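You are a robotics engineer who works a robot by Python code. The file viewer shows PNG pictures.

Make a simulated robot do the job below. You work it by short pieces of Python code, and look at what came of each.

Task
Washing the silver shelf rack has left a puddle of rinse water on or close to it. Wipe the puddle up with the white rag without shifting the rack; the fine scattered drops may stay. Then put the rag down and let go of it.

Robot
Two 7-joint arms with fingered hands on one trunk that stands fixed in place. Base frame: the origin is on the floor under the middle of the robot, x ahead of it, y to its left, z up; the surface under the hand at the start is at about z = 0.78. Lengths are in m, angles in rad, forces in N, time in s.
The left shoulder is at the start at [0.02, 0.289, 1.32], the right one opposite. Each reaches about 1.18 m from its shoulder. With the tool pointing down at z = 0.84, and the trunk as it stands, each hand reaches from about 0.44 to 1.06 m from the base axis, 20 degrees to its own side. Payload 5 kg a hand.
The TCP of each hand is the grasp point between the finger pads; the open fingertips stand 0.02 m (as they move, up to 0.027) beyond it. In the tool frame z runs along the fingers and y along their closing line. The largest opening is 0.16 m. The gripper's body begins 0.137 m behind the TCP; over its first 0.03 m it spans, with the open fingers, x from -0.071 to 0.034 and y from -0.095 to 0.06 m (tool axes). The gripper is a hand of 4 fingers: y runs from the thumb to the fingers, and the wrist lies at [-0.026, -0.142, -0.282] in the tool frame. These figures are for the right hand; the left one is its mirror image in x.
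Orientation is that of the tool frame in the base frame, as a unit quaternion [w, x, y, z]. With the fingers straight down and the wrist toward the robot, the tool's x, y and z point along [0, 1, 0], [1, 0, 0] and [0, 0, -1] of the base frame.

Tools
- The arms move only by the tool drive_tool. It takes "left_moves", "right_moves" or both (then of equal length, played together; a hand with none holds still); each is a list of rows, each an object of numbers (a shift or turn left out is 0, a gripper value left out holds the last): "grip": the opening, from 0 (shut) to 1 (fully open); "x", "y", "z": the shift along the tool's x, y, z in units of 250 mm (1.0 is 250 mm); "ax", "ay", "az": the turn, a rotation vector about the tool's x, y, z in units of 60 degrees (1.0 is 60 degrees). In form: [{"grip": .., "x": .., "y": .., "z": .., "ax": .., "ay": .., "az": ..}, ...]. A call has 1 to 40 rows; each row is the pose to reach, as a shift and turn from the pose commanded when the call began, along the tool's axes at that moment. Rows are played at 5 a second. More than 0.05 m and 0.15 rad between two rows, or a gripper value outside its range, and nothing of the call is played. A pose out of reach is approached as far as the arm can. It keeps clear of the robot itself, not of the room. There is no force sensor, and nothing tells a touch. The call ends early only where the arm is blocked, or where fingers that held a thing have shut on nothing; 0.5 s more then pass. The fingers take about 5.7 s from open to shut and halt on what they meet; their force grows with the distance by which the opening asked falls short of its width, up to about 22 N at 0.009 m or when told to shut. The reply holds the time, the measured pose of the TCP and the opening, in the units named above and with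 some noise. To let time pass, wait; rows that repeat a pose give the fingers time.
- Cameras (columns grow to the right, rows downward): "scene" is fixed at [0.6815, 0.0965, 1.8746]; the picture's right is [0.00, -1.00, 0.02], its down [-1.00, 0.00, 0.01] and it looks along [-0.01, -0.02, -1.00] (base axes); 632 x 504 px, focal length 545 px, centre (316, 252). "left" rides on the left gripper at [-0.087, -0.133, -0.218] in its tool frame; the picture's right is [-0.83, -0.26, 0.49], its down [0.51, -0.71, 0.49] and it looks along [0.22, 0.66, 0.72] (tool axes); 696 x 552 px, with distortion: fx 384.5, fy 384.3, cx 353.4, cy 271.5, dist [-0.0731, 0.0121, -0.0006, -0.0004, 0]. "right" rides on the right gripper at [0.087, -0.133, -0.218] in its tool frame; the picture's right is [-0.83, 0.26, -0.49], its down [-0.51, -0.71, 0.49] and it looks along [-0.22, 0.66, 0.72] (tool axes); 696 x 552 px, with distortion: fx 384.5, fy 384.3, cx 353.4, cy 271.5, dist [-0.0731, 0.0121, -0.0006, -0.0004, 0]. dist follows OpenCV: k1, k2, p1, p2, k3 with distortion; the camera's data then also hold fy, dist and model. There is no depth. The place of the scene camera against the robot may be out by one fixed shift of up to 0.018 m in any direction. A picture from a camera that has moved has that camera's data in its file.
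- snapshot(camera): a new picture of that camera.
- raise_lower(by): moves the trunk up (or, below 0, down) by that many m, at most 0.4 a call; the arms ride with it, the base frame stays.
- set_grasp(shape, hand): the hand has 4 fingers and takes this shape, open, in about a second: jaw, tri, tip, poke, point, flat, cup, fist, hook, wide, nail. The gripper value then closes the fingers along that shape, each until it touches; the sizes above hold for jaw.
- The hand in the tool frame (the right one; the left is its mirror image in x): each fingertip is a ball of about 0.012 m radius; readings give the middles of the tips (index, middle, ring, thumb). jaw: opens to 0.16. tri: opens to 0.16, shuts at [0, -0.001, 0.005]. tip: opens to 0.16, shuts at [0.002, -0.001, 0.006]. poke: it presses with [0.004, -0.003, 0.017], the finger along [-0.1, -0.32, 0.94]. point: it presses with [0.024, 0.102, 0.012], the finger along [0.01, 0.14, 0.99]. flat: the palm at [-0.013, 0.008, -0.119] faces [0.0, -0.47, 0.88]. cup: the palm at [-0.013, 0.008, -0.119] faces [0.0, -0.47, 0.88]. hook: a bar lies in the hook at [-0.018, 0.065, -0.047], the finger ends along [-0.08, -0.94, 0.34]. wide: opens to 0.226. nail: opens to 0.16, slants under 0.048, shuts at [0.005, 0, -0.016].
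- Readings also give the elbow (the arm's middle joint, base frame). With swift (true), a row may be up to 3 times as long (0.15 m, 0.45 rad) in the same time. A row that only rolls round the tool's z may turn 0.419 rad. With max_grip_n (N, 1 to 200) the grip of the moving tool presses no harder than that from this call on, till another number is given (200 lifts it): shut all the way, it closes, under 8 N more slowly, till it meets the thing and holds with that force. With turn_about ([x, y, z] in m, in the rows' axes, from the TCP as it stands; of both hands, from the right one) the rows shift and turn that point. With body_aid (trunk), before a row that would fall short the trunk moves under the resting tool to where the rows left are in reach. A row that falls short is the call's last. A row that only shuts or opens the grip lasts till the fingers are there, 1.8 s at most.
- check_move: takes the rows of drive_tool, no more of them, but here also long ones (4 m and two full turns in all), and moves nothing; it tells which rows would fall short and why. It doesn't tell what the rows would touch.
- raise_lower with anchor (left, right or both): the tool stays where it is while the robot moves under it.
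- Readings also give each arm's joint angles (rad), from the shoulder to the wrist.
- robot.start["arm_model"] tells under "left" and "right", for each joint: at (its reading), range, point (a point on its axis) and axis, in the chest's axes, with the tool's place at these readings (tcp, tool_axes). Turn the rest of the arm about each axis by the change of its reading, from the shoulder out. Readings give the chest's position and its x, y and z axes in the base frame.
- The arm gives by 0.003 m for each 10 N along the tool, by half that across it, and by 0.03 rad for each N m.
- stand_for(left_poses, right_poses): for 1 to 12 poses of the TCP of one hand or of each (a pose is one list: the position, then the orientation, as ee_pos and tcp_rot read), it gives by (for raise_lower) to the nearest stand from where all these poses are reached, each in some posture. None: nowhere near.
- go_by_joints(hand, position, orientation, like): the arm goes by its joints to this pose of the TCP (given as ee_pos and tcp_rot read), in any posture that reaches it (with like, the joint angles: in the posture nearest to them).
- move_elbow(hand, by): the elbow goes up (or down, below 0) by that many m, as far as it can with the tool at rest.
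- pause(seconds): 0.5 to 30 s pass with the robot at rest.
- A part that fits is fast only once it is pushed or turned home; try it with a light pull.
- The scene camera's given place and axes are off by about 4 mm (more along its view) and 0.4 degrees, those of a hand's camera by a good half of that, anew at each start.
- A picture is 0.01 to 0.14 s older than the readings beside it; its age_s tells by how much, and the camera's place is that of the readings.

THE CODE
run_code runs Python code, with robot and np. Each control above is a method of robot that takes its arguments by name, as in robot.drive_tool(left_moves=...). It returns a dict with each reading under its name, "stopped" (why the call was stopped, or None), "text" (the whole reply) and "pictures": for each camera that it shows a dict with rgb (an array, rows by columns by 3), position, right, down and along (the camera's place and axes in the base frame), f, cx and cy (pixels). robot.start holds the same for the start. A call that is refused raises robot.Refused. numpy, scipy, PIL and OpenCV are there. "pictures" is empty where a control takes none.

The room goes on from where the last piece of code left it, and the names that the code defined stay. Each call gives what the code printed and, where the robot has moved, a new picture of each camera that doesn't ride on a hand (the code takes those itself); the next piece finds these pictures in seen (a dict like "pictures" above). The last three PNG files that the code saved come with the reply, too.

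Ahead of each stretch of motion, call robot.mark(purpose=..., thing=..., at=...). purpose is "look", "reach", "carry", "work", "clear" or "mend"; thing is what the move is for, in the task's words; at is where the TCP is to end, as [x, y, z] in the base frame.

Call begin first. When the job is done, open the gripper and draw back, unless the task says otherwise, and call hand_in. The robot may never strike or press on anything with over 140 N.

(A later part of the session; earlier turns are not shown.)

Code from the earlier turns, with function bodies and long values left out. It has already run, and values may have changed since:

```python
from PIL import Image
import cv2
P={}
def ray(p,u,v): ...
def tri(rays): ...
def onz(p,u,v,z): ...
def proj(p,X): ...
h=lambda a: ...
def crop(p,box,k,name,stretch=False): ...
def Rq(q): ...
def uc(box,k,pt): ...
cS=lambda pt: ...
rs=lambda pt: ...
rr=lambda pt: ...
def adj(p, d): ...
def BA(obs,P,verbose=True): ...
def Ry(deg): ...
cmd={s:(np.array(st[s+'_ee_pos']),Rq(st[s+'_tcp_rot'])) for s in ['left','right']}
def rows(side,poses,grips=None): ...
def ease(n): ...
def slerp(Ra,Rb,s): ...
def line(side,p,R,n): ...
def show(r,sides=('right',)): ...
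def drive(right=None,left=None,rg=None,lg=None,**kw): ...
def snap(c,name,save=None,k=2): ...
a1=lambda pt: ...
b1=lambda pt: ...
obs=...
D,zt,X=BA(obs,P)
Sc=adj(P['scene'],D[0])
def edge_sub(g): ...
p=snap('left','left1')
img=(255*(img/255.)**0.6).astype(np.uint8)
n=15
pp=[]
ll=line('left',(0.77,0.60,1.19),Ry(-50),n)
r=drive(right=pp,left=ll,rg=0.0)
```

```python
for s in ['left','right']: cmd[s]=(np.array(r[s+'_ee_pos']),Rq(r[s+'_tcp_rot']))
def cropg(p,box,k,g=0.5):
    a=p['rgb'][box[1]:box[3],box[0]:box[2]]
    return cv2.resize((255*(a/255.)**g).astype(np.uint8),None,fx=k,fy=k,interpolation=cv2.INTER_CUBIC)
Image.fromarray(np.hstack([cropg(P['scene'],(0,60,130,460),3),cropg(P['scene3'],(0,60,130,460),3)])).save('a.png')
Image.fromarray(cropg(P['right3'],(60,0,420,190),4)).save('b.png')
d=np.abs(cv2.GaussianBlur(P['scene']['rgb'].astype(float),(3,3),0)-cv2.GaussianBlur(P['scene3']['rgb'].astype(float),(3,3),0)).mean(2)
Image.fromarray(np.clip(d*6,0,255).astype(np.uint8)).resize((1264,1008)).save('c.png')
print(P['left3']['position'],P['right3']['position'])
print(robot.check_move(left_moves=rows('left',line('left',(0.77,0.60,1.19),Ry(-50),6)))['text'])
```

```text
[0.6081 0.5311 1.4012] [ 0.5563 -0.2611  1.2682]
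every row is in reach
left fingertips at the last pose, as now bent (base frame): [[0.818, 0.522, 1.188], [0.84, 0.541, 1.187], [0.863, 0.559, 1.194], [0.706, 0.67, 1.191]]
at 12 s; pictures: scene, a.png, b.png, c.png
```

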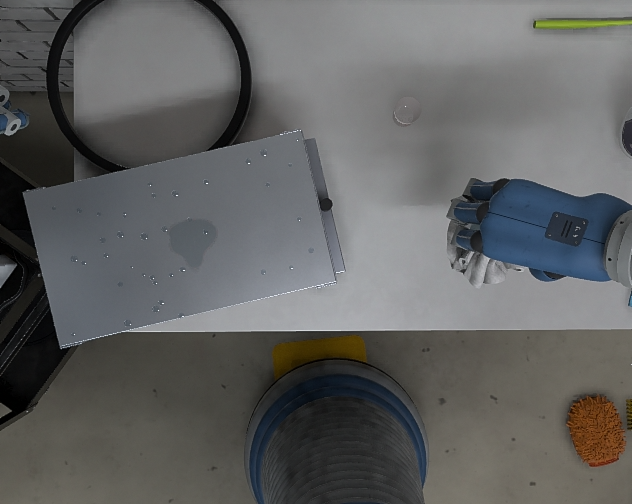

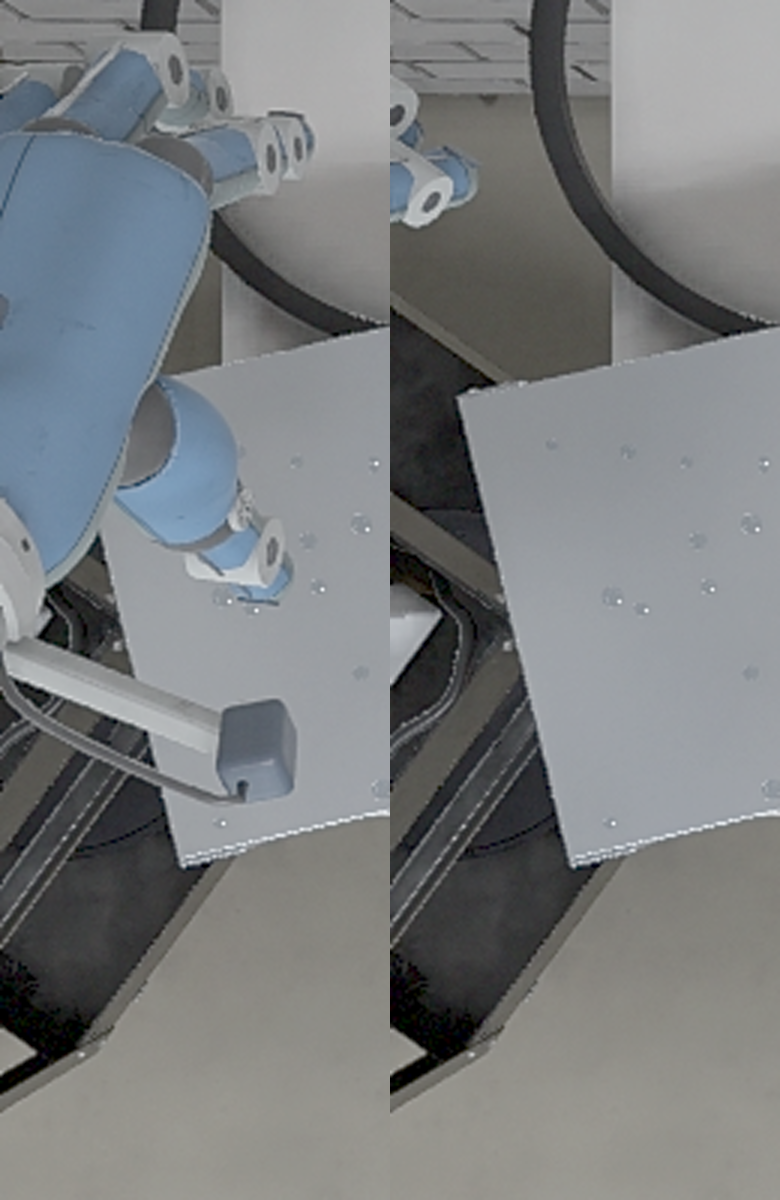

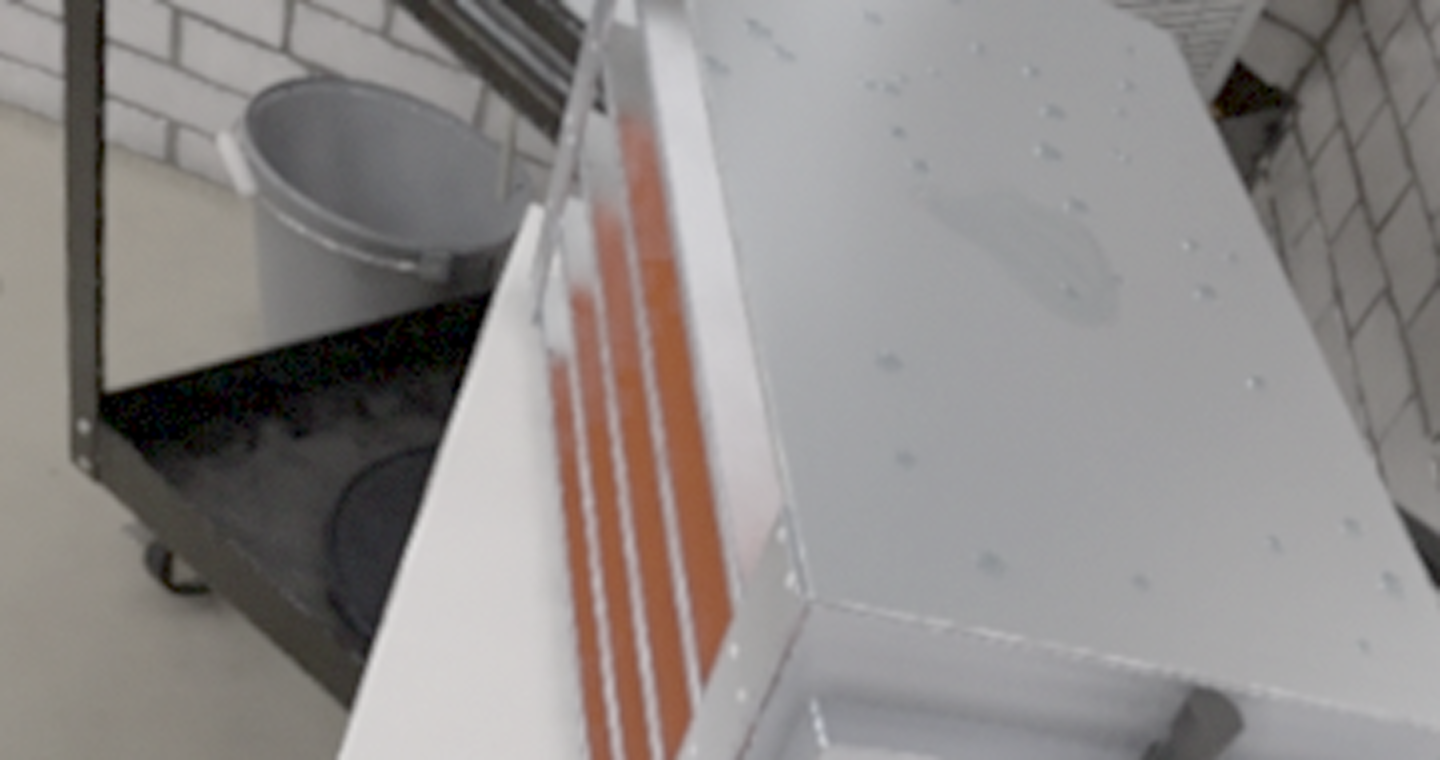

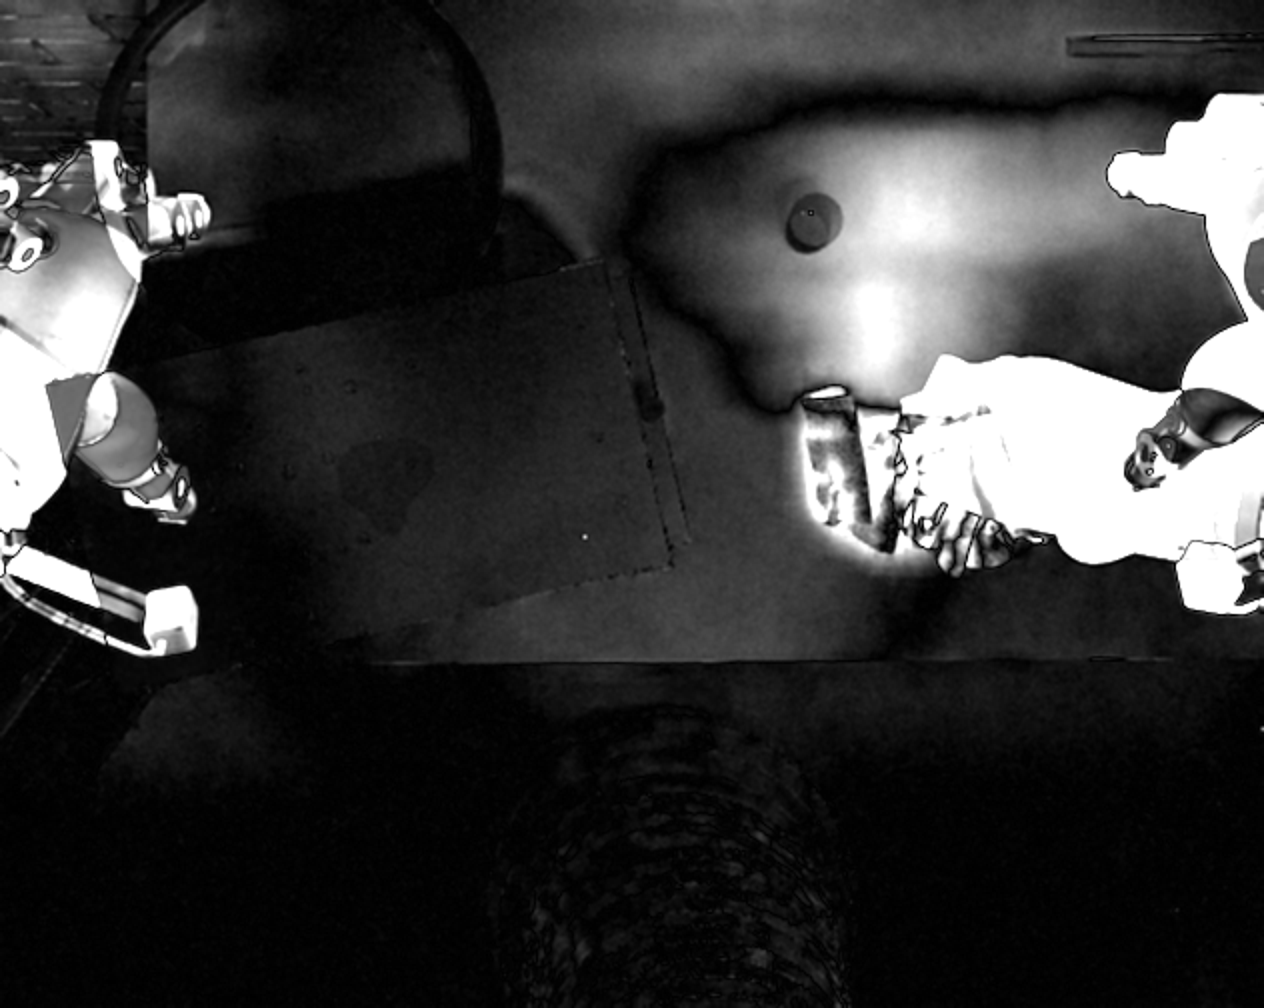

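```python
robot.mark(purpose='mend',thing='left hand, away from the cart',at=[0.769,0.512,1.181])
r=drive(left=line('left',(0.769,0.512,1.181),Ry(-25),5))
snap('left','left4','a.png')
for n,pt in dict(top0=(1063,300),top1=(1067,329),top2=(1118,257),top3=(1146,300),top4=(1076,419),top5=(1071,492),top6=(1016,541),top7=(1052,542),top8=(1218,448),top9=(1164,476),top10=(1162,545),top11=(1161,603),top12=(1125,665),top13=(1322,536),top14=(1331,571),top15=(1066,241),top17=(1318,628),top19=(1252,676),top20=(1176,734),top21=(1033,696),top30=(1378,232),top31=(1270,249)).items():
    e=proj(adj(P['left3'],D[1]),X[n])[0]-h(pt);print(n,e)
    if np.linalg.norm(e)<6: obs.append((n,'left3',h(pt),.7))
c3=lambda pt:uc((60,0),4,pt)
for n,pt in dict(top0=(1390,582),top1=(1350,526),top2=(1363,646),top3=(1274,543),top4=(1255,382),top5=(1204,292),top8=(1070,291),top10=(1076,205),top11=(1047,151),top12=(1050,110),top30=(991,563),top31=(1141,581),top32=(905,459),top33=(888,361),top34=(808,600)).items():
    e=proj(adj(P['right3'],D[2]),X[n])[0]-c3(pt);print(n,e)
    if np.linalg.norm(e)<6: obs.append((n,'right3',c3(pt),.7))
obs+=[('foot','right1',h((557,388)),1),('foot','right2',h((622,268)),1),('foot','right3',h((424,524)),1),('top16','right2',h((1259,118)),1),('bar','right2',h((1209,176)),1)]
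D,zt,X=BA(obs,P)
print(tri([ray(adj(P['left3'],D[1]),*h((1329,41))),ray(adj(P['right3'],D[2]),*h((500,870)))]))
```

```text
t 14.0 stopped None
left [0.764, 0.5101, 1.1844] [0.0, 0.842, 0.54, 0.001] open 0.1596 
 tips [[-0.011, 0.0916, 0.0051], [0.0188, 0.0921, 0.0054], [0.0481, 0.0933, 0.0005], [0.0006, -0.0932, 0.0034]] 
 q [2.557, 0.723, 0.19, 1.403, -0.363, -0.658, -0.642] elbow [0.2368, 0.579, 1.5866] 
 err [-0.005  -0.0019  0.0034]
top0 [-0.0145  0.0323]
top1 [0.082 0.595]
top2 [-0.5088  0.14  ]
top3 [-0.4926  0.248 ]
top4 [-0.6702  0.2944]
top5 [-0.0616 -0.1009]
top6 [ 0.5151 -0.1529]
top7 [ 0.0111 -0.327 ]
top8 [-0.5562 -0.2525]
top9 [-1.1014  0.1275]
top10 [-0.3975 -0.1899]
top11 [-0.3496 -0.4237]
top12 [-0.3448 -0.2127]
top13 [-0.1565 -0.4625]
top14 [-0.3747 -0.0788]
top15 [-0.301   0.4557]
top17 [-10.4335  10.9303]
top19 [-0.3161 -0.6432]
top20 [-0.4871 -0.1667]
top21 [ 17.6416 -32.6729]
top30 [-1.3633 -0.374 ]
top31 [-0.6439 -0.206 ]
top0 [0.7187 1.6648]
top1 [0.7215 1.1459]
top2 [0.155 1.251]
top3 [0.1605 1.5551]
top4 [0.6719 1.6982]
top5 [0.4057 1.6862]
top8 [0.0183 1.9415]
top10 [-0.017   1.9439]
top11 [0.089  2.0558]
top12 [0.2883 1.9471]
top30 [-0.0264  1.7717]
top31 [-0.0084  2.0604]
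top32 [-0.0387  2.1154]
top33 [-0.256   2.3879]
top34 [0.8187 2.0326]
rms 0.5343993748229635 max 1.8878827746684717
[[-0.0158  0.0027  0.0001 -0.0016  0.0044  0.0013]
 [-0.0034 -0.0005 -0.0003  0.0003  0.0003  0.0018]
 [-0.0002  0.0014 -0.0032 -0.0042  0.0053  0.001 ]]
ztop 1.0067839476763192 0.0017542420964180487
bar [0.8552 0.0885 0.9747] 0.0021064109158578526
bar2 [0.636  0.0391 0.9731] 0.0018444213141157121
foot [0.6205 0.0624 0.7739] 0.0037310861018525687
green [ 1.1292 -0.365   0.7684] 0.007680882867293255
knob [0.7444 0.0731 1.0049] 0.0018466278709470681
rag0 [ 0.7702 -0.0872  0.7848] 0.0034678932771280723
rag1 [ 0.7722 -0.1328  0.8046] 0.008077936664461683
rag10 [ 0.7004 -0.1788  0.8391] 0.009578436076646227
rag2 [ 0.7241 -0.2005  0.8195] 0.0030928948562196105
rag20 [ 0.6215 -0.2205  0.8032] 0.003915528338651891
rag21 [ 0.6183 -0.1765  0.7987] 0.0036054966479017224
rag22 [ 0.634  -0.2784  0.7817] 0.004962838825044334
rag3 [ 0.6461 -0.1502  0.8157] 0.0029434157278683416
rag4 [ 0.6467 -0.1081  0.7941] 0.0031622598291566164
rag5 [ 0.7417 -0.2158  0.8098] 0.011522929461715268
rag6 [ 0.7536 -0.2716  0.8077] 0.012557609210562712
rag7 [ 0.7668 -0.2685  0.8016] 0.012385007578282417
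rag8 [ 0.7357 -0.1758  0.8227] 0.009363537967338293
rag9 [ 0.6821 -0.1173  0.7995] 0.008164117939053285
top16 [0.8631 0.1121 1.0058] 0.0019133847144073611
(array([ 0.7114, -0.1973,  0.9212]), [np.float64(0.0561533184765918), np.float64(0.05615331847659192)])
at 14 s; pictures: scene, a.png
```

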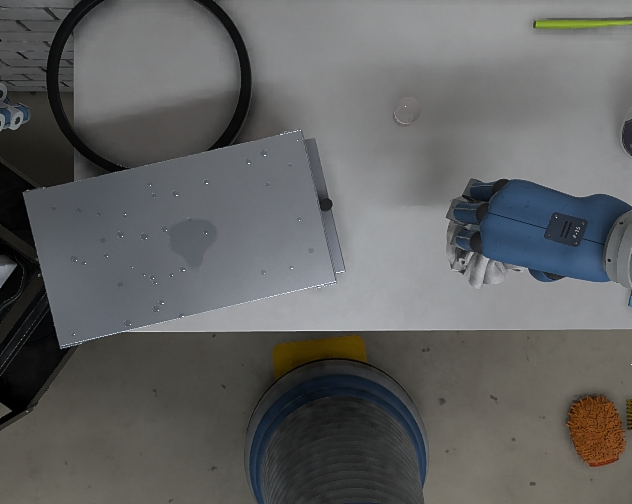

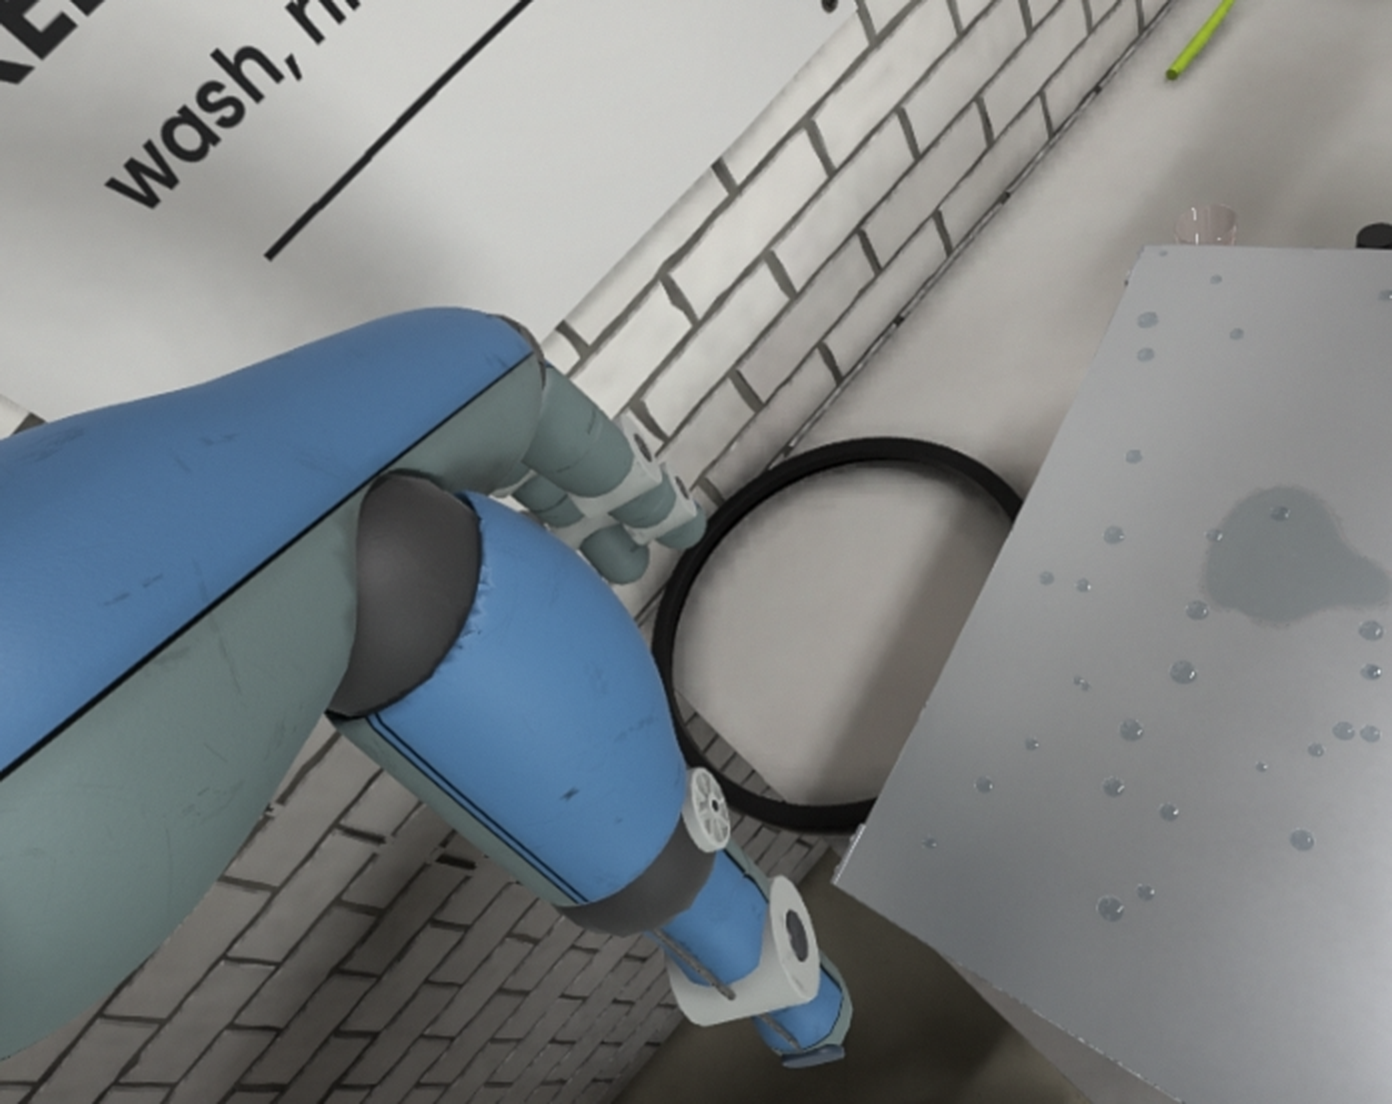

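```python
cmd['left']=(np.array(r['left_ee_pos']),Rq(r['left_tcp_rot']))
print(r['right_ee_pos'],r['right_tcp_rot'],r['right_opening'])
cmd['right']=(np.array(r['right_ee_pos']),Rq(r['right_tcp_rot']))
o,d=ray(adj(P['left3'],D[1]),*h((1329,41)));print([o+d*(y-o[1])/d[1] for y in (-0.1,-0.15,-0.2)])
def bez(C,n):
    from scipy.special import comb
    C=np.array(C,float);t=np.linspace(0,1,400);k=len(C)-1
    B=sum(comb(k,i)*(t**i*(1-t)**(k-i))[:,None]*C[i] for i in range(k+1))
    L_=np.r_[0,np.cumsum(np.linalg.norm(np.diff(B,axis=0),axis=1))]
    return np.array([[np.interp(s*L_[-1],L_,B[:,j]) for j in range(3)] for s in ease(n)])
p0,Ra=cmd['right'];n=17
path=bez([p0,(0.685,-0.15,1.24),(0.685,0.15,1.25),(0.685,0.175,1.10)],n)
print(path)
pp=[(p,slerp(Ra,Ry(60),s)) for p,s in zip(path,ease(n))]
print(robot.check_move(right_moves=rows('right',pp+[((0.685,0.19,1.04),Ry(60)),((0.70,0.355,1.04),Ry(60)),((0.66,0.355,1.04),Ry(60))]))['text'])
robot.mark(purpose='carry',thing='white rag',at=[0.685,0.19,1.045])
r=drive(right=pp,rg=0.0)
snap('right','right5','a.png');snap('left','left5','b.png');_=snap('scene','scene5')
```

```text
[0.6835, -0.1666, 1.0524] [0.001, 0.183, 0.983, 0.003] 0.0233
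[array([ 0.745, -0.1  ,  0.998]), array([ 0.7556, -0.15  ,  0.966 ]), array([ 0.7663, -0.2   ,  0.9339])]
[[ 0.6835 -0.1661  1.057 ]
 [ 0.6836 -0.1641  1.0701]
 [ 0.6838 -0.1588  1.0901]
 [ 0.684  -0.148   1.1148]
 [ 0.6842 -0.1296  1.141 ]
 [ 0.6844 -0.103   1.1653]
 [ 0.6846 -0.0693  1.1847]
 [ 0.6847 -0.0308  1.1977]
 [ 0.6848  0.01    1.2034]
 [ 0.6849  0.0506  1.2018]
 [ 0.685   0.0885  1.1931]
 [ 0.685   0.1211  1.1778]
 [ 0.685   0.1461  1.1577]
 [ 0.685   0.1622  1.1362]
 [ 0.685   0.1707  1.1174]
 [ 0.685   0.1741  1.1046]
 [ 0.685   0.175   1.1   ]]
every row is in reach
right fingertips at the last pose, as now bent (base frame): [[0.667, 0.379, 1.036], [0.692, 0.364, 1.036], [0.716, 0.348, 1.041], [0.652, 0.332, 1.038]]
t 20.4 stopped None
right [0.688, 0.1734, 1.1011] [0.003, 0.258, 0.966, -0.001] open 0.0234 
 tips [[0.011, 0.0221, 0.0057], [-0.0183, 0.0224, 0.0067], [-0.0486, 0.0211, 0.0008], [-0.0032, -0.0255, 0.0038]] 
 q [2.285, -0.093, 0.668, 1.449, -0.188, -0.368, -0.489] elbow [0.3705, -0.2293, 1.5908] 
 err [ 0.003  -0.0016  0.0011]
at 20 s; pictures: scene, a.png, b.png
```

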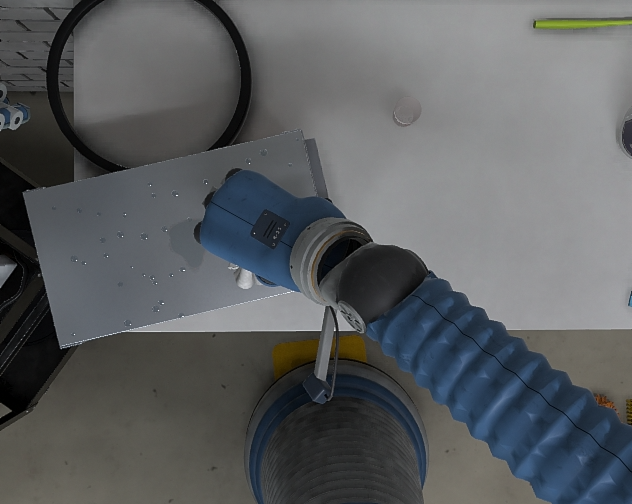

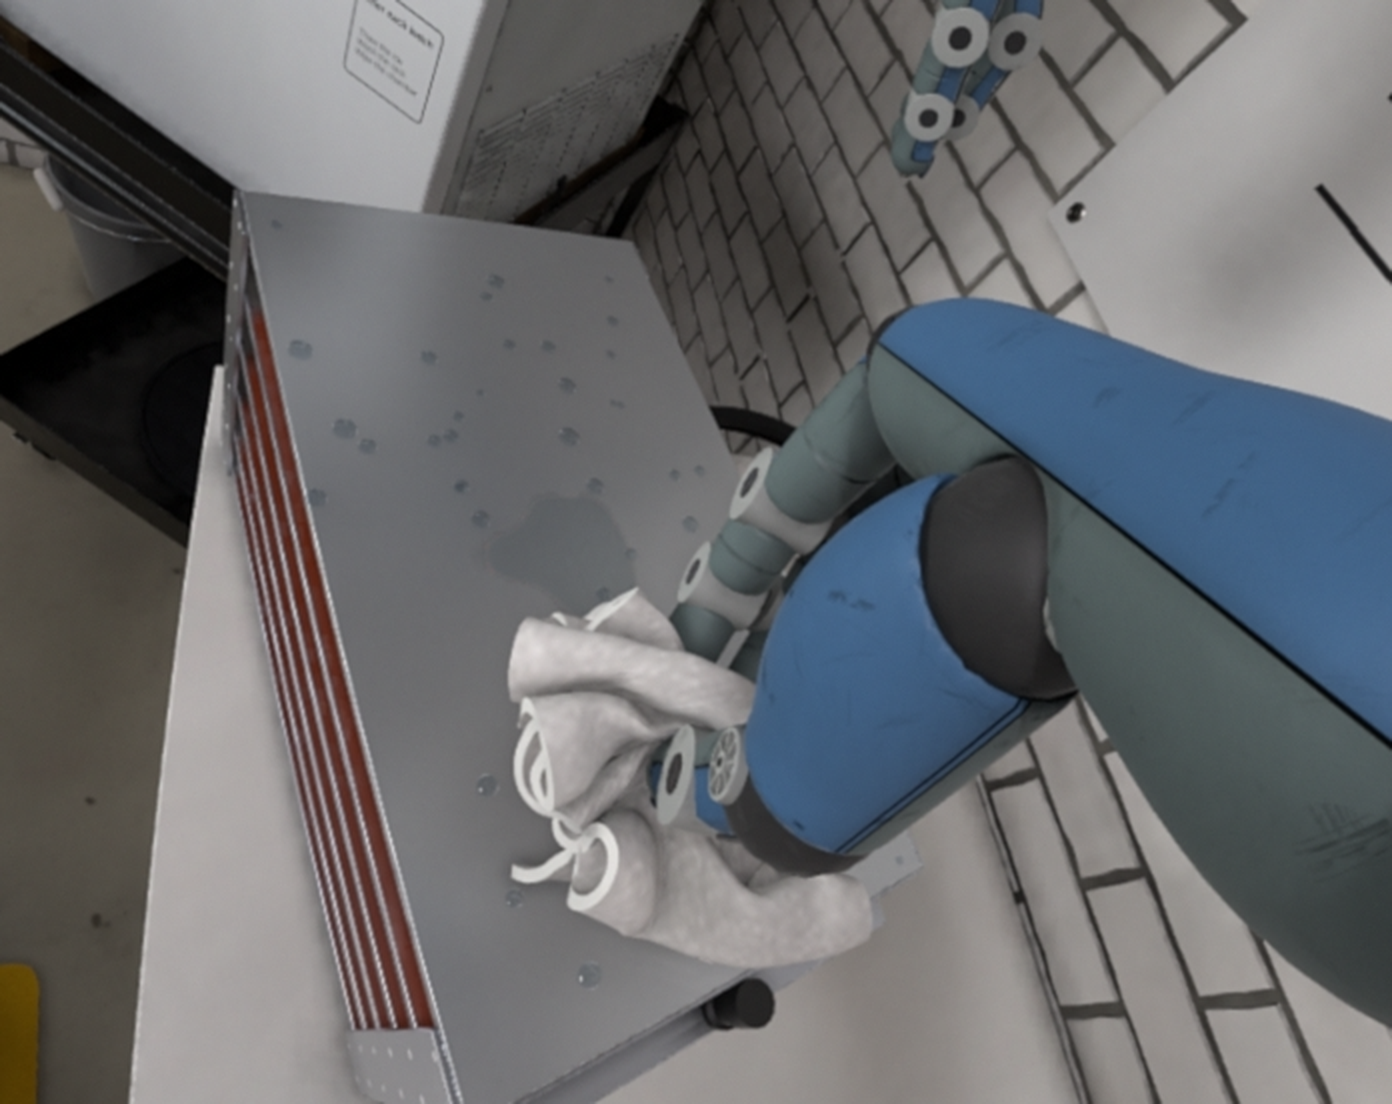

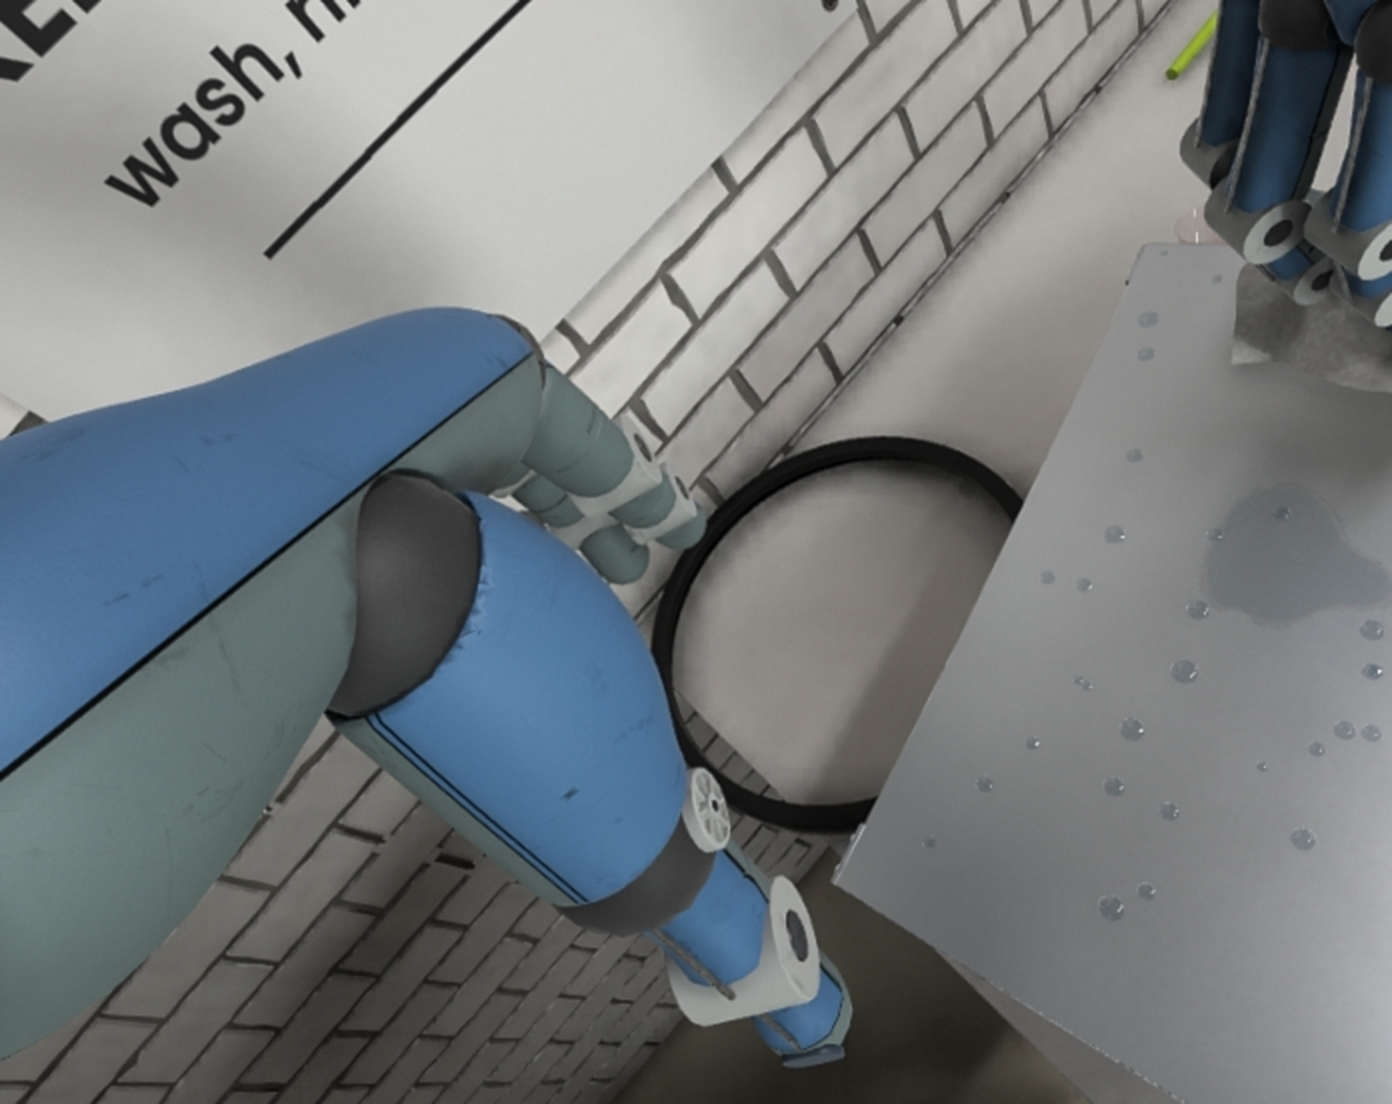

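```python
cmd['right']=(np.array([0.6875,0.174,1.101]),Ry(60))
for n,pt in dict(top5=(690,523),top6=(700,470),top7=(675,474),top8=(602,594),top9=(631,553),top10=(596,485),top11=(568,436),top12=(567,384),top13=(480,518),top14=(461,486),top20=(509,344),top30=(589,974),top32=(514,898),top33=(486,785),top15=(899,859)).items():
    e=proj(adj(P['right5'],D[2]),X[n])[0]-h(pt);print(n,e)
    if np.linalg.norm(e)<8: obs.append((n,'right5',h(pt),.7))
D,zt,X=BA(obs,P,False);print(zt,D)
# rag points in the tool frame
Rr=Rq(r['right_tcp_rot']);t=np.array(r['right_ee_pos'])
def totool(rayy,Rr,t): return Rr.T@(rayy[0]-t),Rr.T@rayy[1]
R3=Rq([0.001,0.183,0.983,0.003]);t3=np.array([0.6835,-0.1666,1.0524])
print(tri([totool(ray(adj(P['left3'],D[1]),*h((1329,41))),R3,t3),totool(ray(adj(P['left5'],D[1]),*h((1231,362))),Rr,t)]))
```

```text
top5 [-0.0617 -2.1672]
top6 [-0.5491 -2.1611]
top7 [-0.4092 -2.234 ]
top8 [ 0.7566 -2.6895]
top9 [-0.1483 -2.0426]
top10 [-0.3238 -2.1234]
top11 [ 0.5237 -2.5864]
top12 [-0.487  -2.2328]
top13 [-0.1595 -2.4276]
top14 [-0.463  -2.8174]
top20 [-0.5641 -2.8527]
top30 [ 0.4618 -3.3478]
top32 [ 0.2838 -2.871 ]
top33 [ 0.6414 -2.463 ]
top15 [ 0.1065 -2.8902]
1.0067750743072954 [[-0.0155  0.0022  0.0022 -0.0018  0.0044  0.0016]
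 [-0.0023 -0.0004  0.0002  0.0011 -0.0007  0.0006]
 [ 0.0012 -0.0012 -0.0027 -0.0074  0.003   0.0018]]
(array([-0.0499,  0.0592,  0.0729]), [np.float64(8.210874044504417e-05), np.float64(8.210874044500309e-05)])
at 20 s; pictures: none, as the robot has not moved
```

```python
robot.mark(purpose='work',thing='puddle',at=[0.685,0.35,1.042])
r=drive(right=line('right',(0.685,0.195,1.043),Ry(60),7),rg=0.0)
snap('right','right6','a.png');snap('left','left6','b.png');_=snap('scene','scene6')
```

```text
t 22.1 stopped None
right [0.686, 0.1948, 1.043] [0.002, 0.262, 0.965, 0.001] open 0.0234 
 tips [[0.011, 0.0221, 0.0057], [-0.0183, 0.0224, 0.0067], [-0.0486, 0.0211, 0.0008], [-0.0032, -0.0255, 0.0038]] 
 q [2.21, -0.152, 0.644, 1.431, -0.19, -0.284, -0.476] elbow [0.3883, -0.2026, 1.559] 
 err [ 0.001  -0.0002  0.    ]
at 22 s; pictures: scene, a.png, b.png
```

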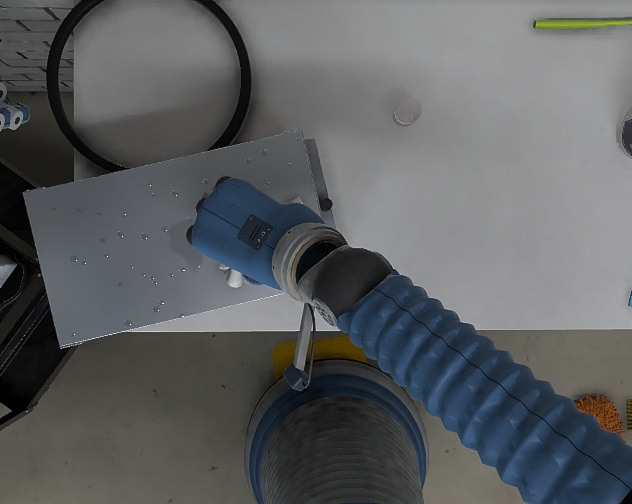

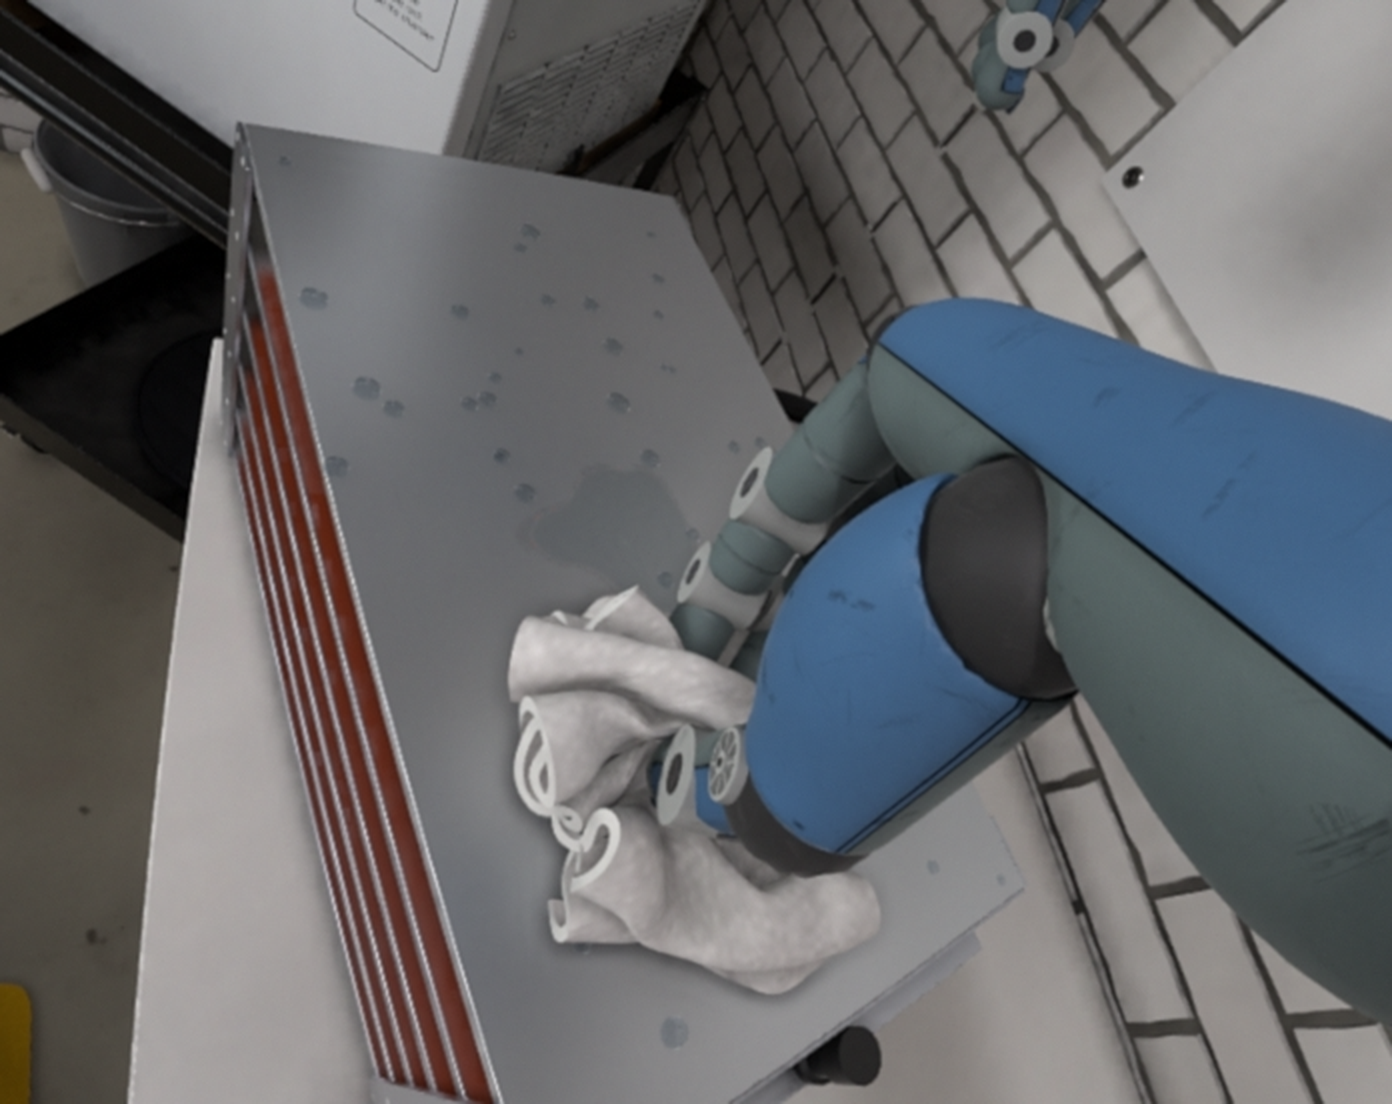

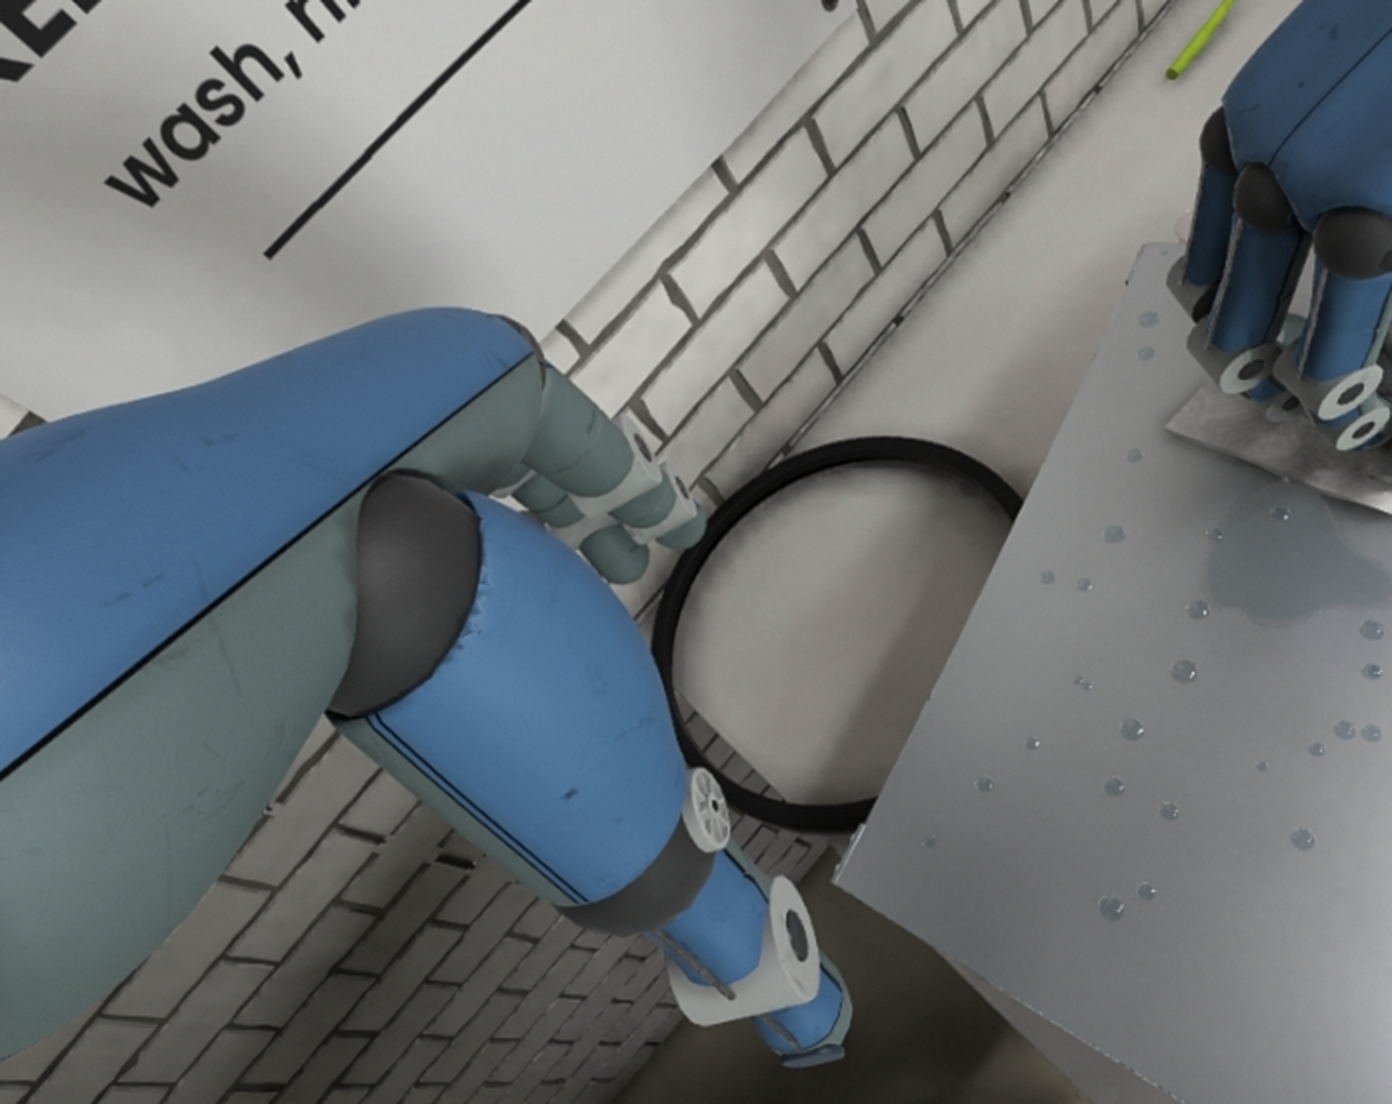

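```python
def rackshift(p):
    out=[]
    for (x0,y0,x1,y1) in [(16,182,46,212),(50,328,84,356),(288,122,322,146)]:
        a=cv2.cvtColor(P['scene3']['rgb'],cv2.COLOR_RGB2GRAY)[y0:y1,x0:x1];b=cv2.cvtColor(p['rgb'],cv2.COLOR_RGB2GRAY)[y0-8:y1+8,x0-8:x1+8]
        a=cv2.resize(a,None,fx=5,fy=5,interpolation=cv2.INTER_CUBIC);b=cv2.resize(b,None,fx=5,fy=5,interpolation=cv2.INTER_CUBIC)
        _,m,_,l=cv2.minMaxLoc(cv2.matchTemplate(b,a,cv2.TM_CCOEFF_NORMED));out.append((round((l[0]/5-8)*1.6,1),round((l[1]/5-8)*1.6,1),round(m,2)))
    print('rack shift mm',out)
r=drive(right=line('right',(0.685,0.22,1.037),Ry(60),5),rg=0.0)
snap('right','right7','a.png');snap('left','left7','b.png');rackshift(snap('scene','scene7'))
```

```text
t 23.5 stopped None
right [0.6848, 0.2195, 1.0394] [0.003, 0.262, 0.965, 0.001] open 0.0234 
 tips [[0.011, 0.0221, 0.0057], [-0.0183, 0.0224, 0.0067], [-0.0486, 0.0211, 0.0008], [-0.0032, -0.0255, 0.0038]] 
 q [2.194, -0.202, 0.642, 1.381, -0.182, -0.293, -0.456] elbow [0.39, -0.18, 1.5489] 
 err [-0.0002 -0.0005  0.0024]
rack shift mm [(0.0, 0.0, 1.0), (0.0, 0.0, 1.0), (0.0, 0.0, 0.84)]
at 23 s; pictures: scene, a.png, b.png
```

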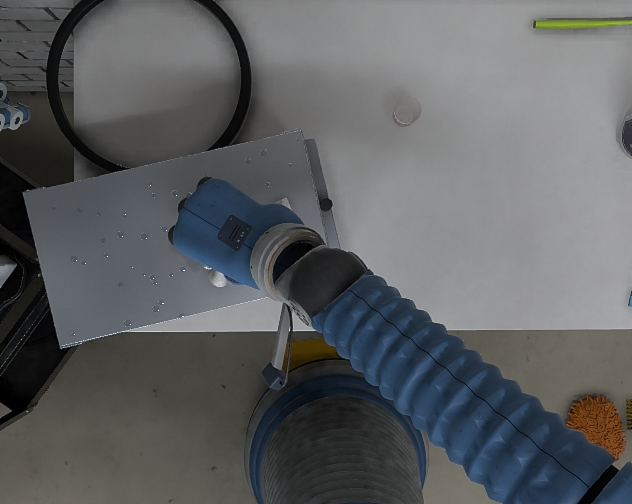

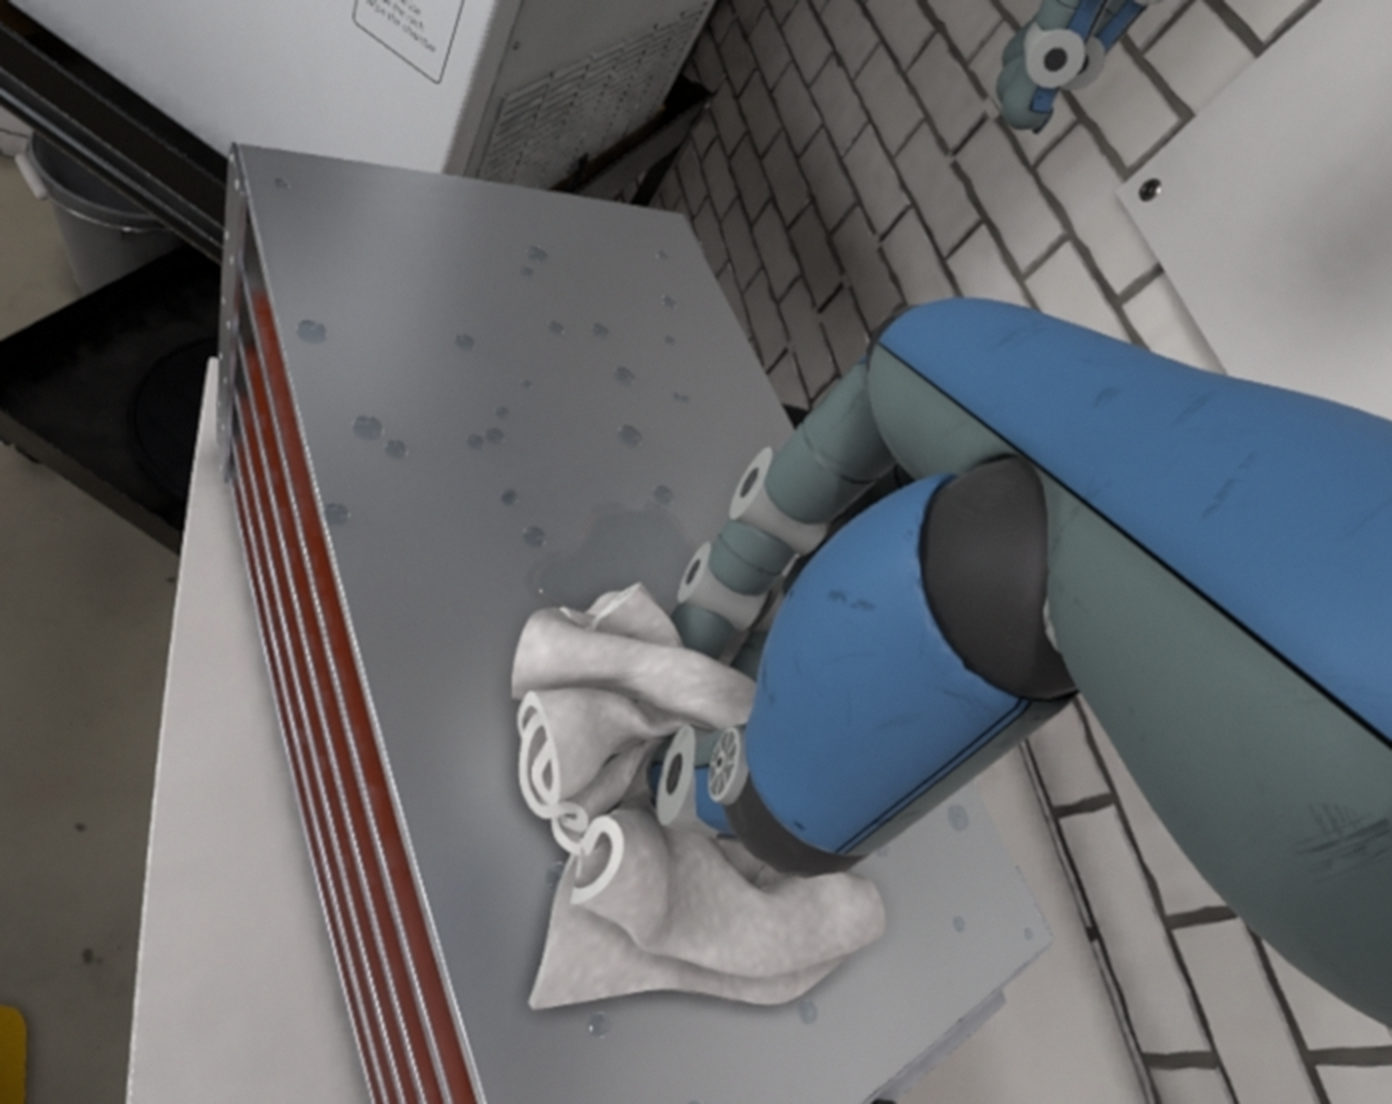

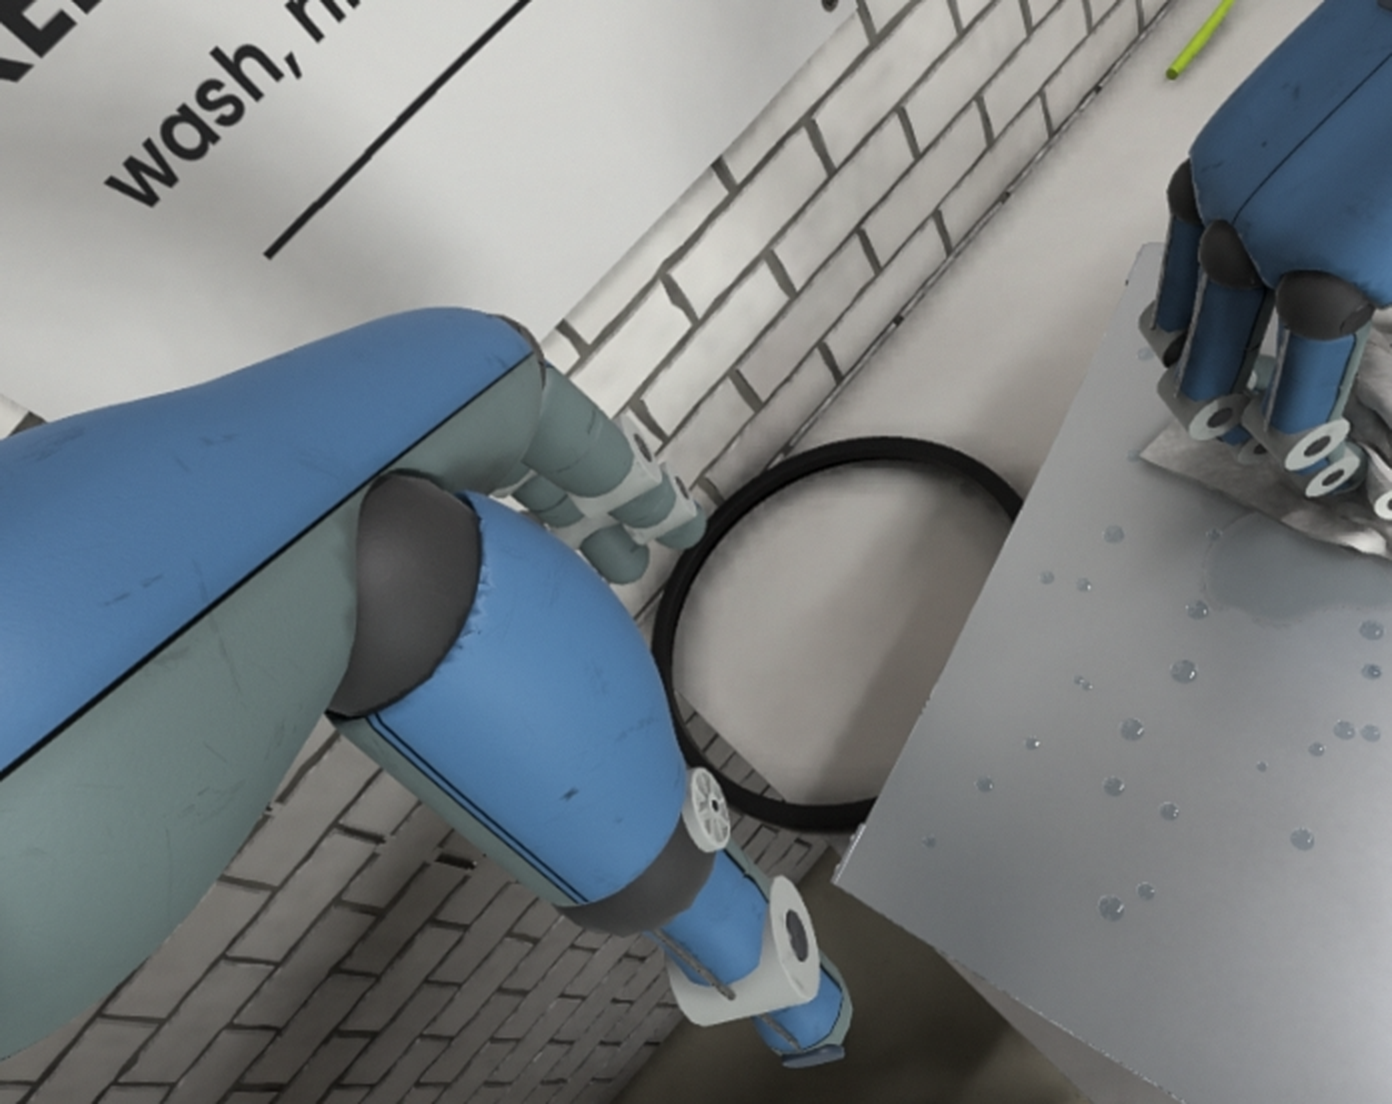

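```python
zw=1.0383
path=bez([cmd['right'][0],(0.668,0.24,zw),(0.660,0.29,zw),(0.660,0.345,zw),(0.685,0.345,zw)],18)
path[:,2]=zw
r=drive(right=[(p,Ry(60)) for p in path],rg=0.0)
snap('right','right8','a.png');snap('left','left8','b.png');rackshift(snap('scene','scene8'))
```

```text
t 27.5 stopped None
right [0.6847, 0.3438, 1.0406] [0.002, 0.262, 0.965, 0.001] open 0.0234 
 tips [[0.011, 0.0221, 0.0057], [-0.0183, 0.0224, 0.0067], [-0.0486, 0.0211, 0.0008], [-0.0032, -0.0255, 0.0038]] 
 q [2.068, -0.394, 0.721, 1.045, -0.391, -0.449, -0.201] elbow [0.3895, -0.0973, 1.491] 
 err [-0.0003 -0.0012  0.0023]
rack shift mm [(0.0, 0.0, 1.0), (0.0, 0.0, 1.0), (0.0, 0.0, 0.97)]
at 27 s; pictures: scene, a.png, b.png
```

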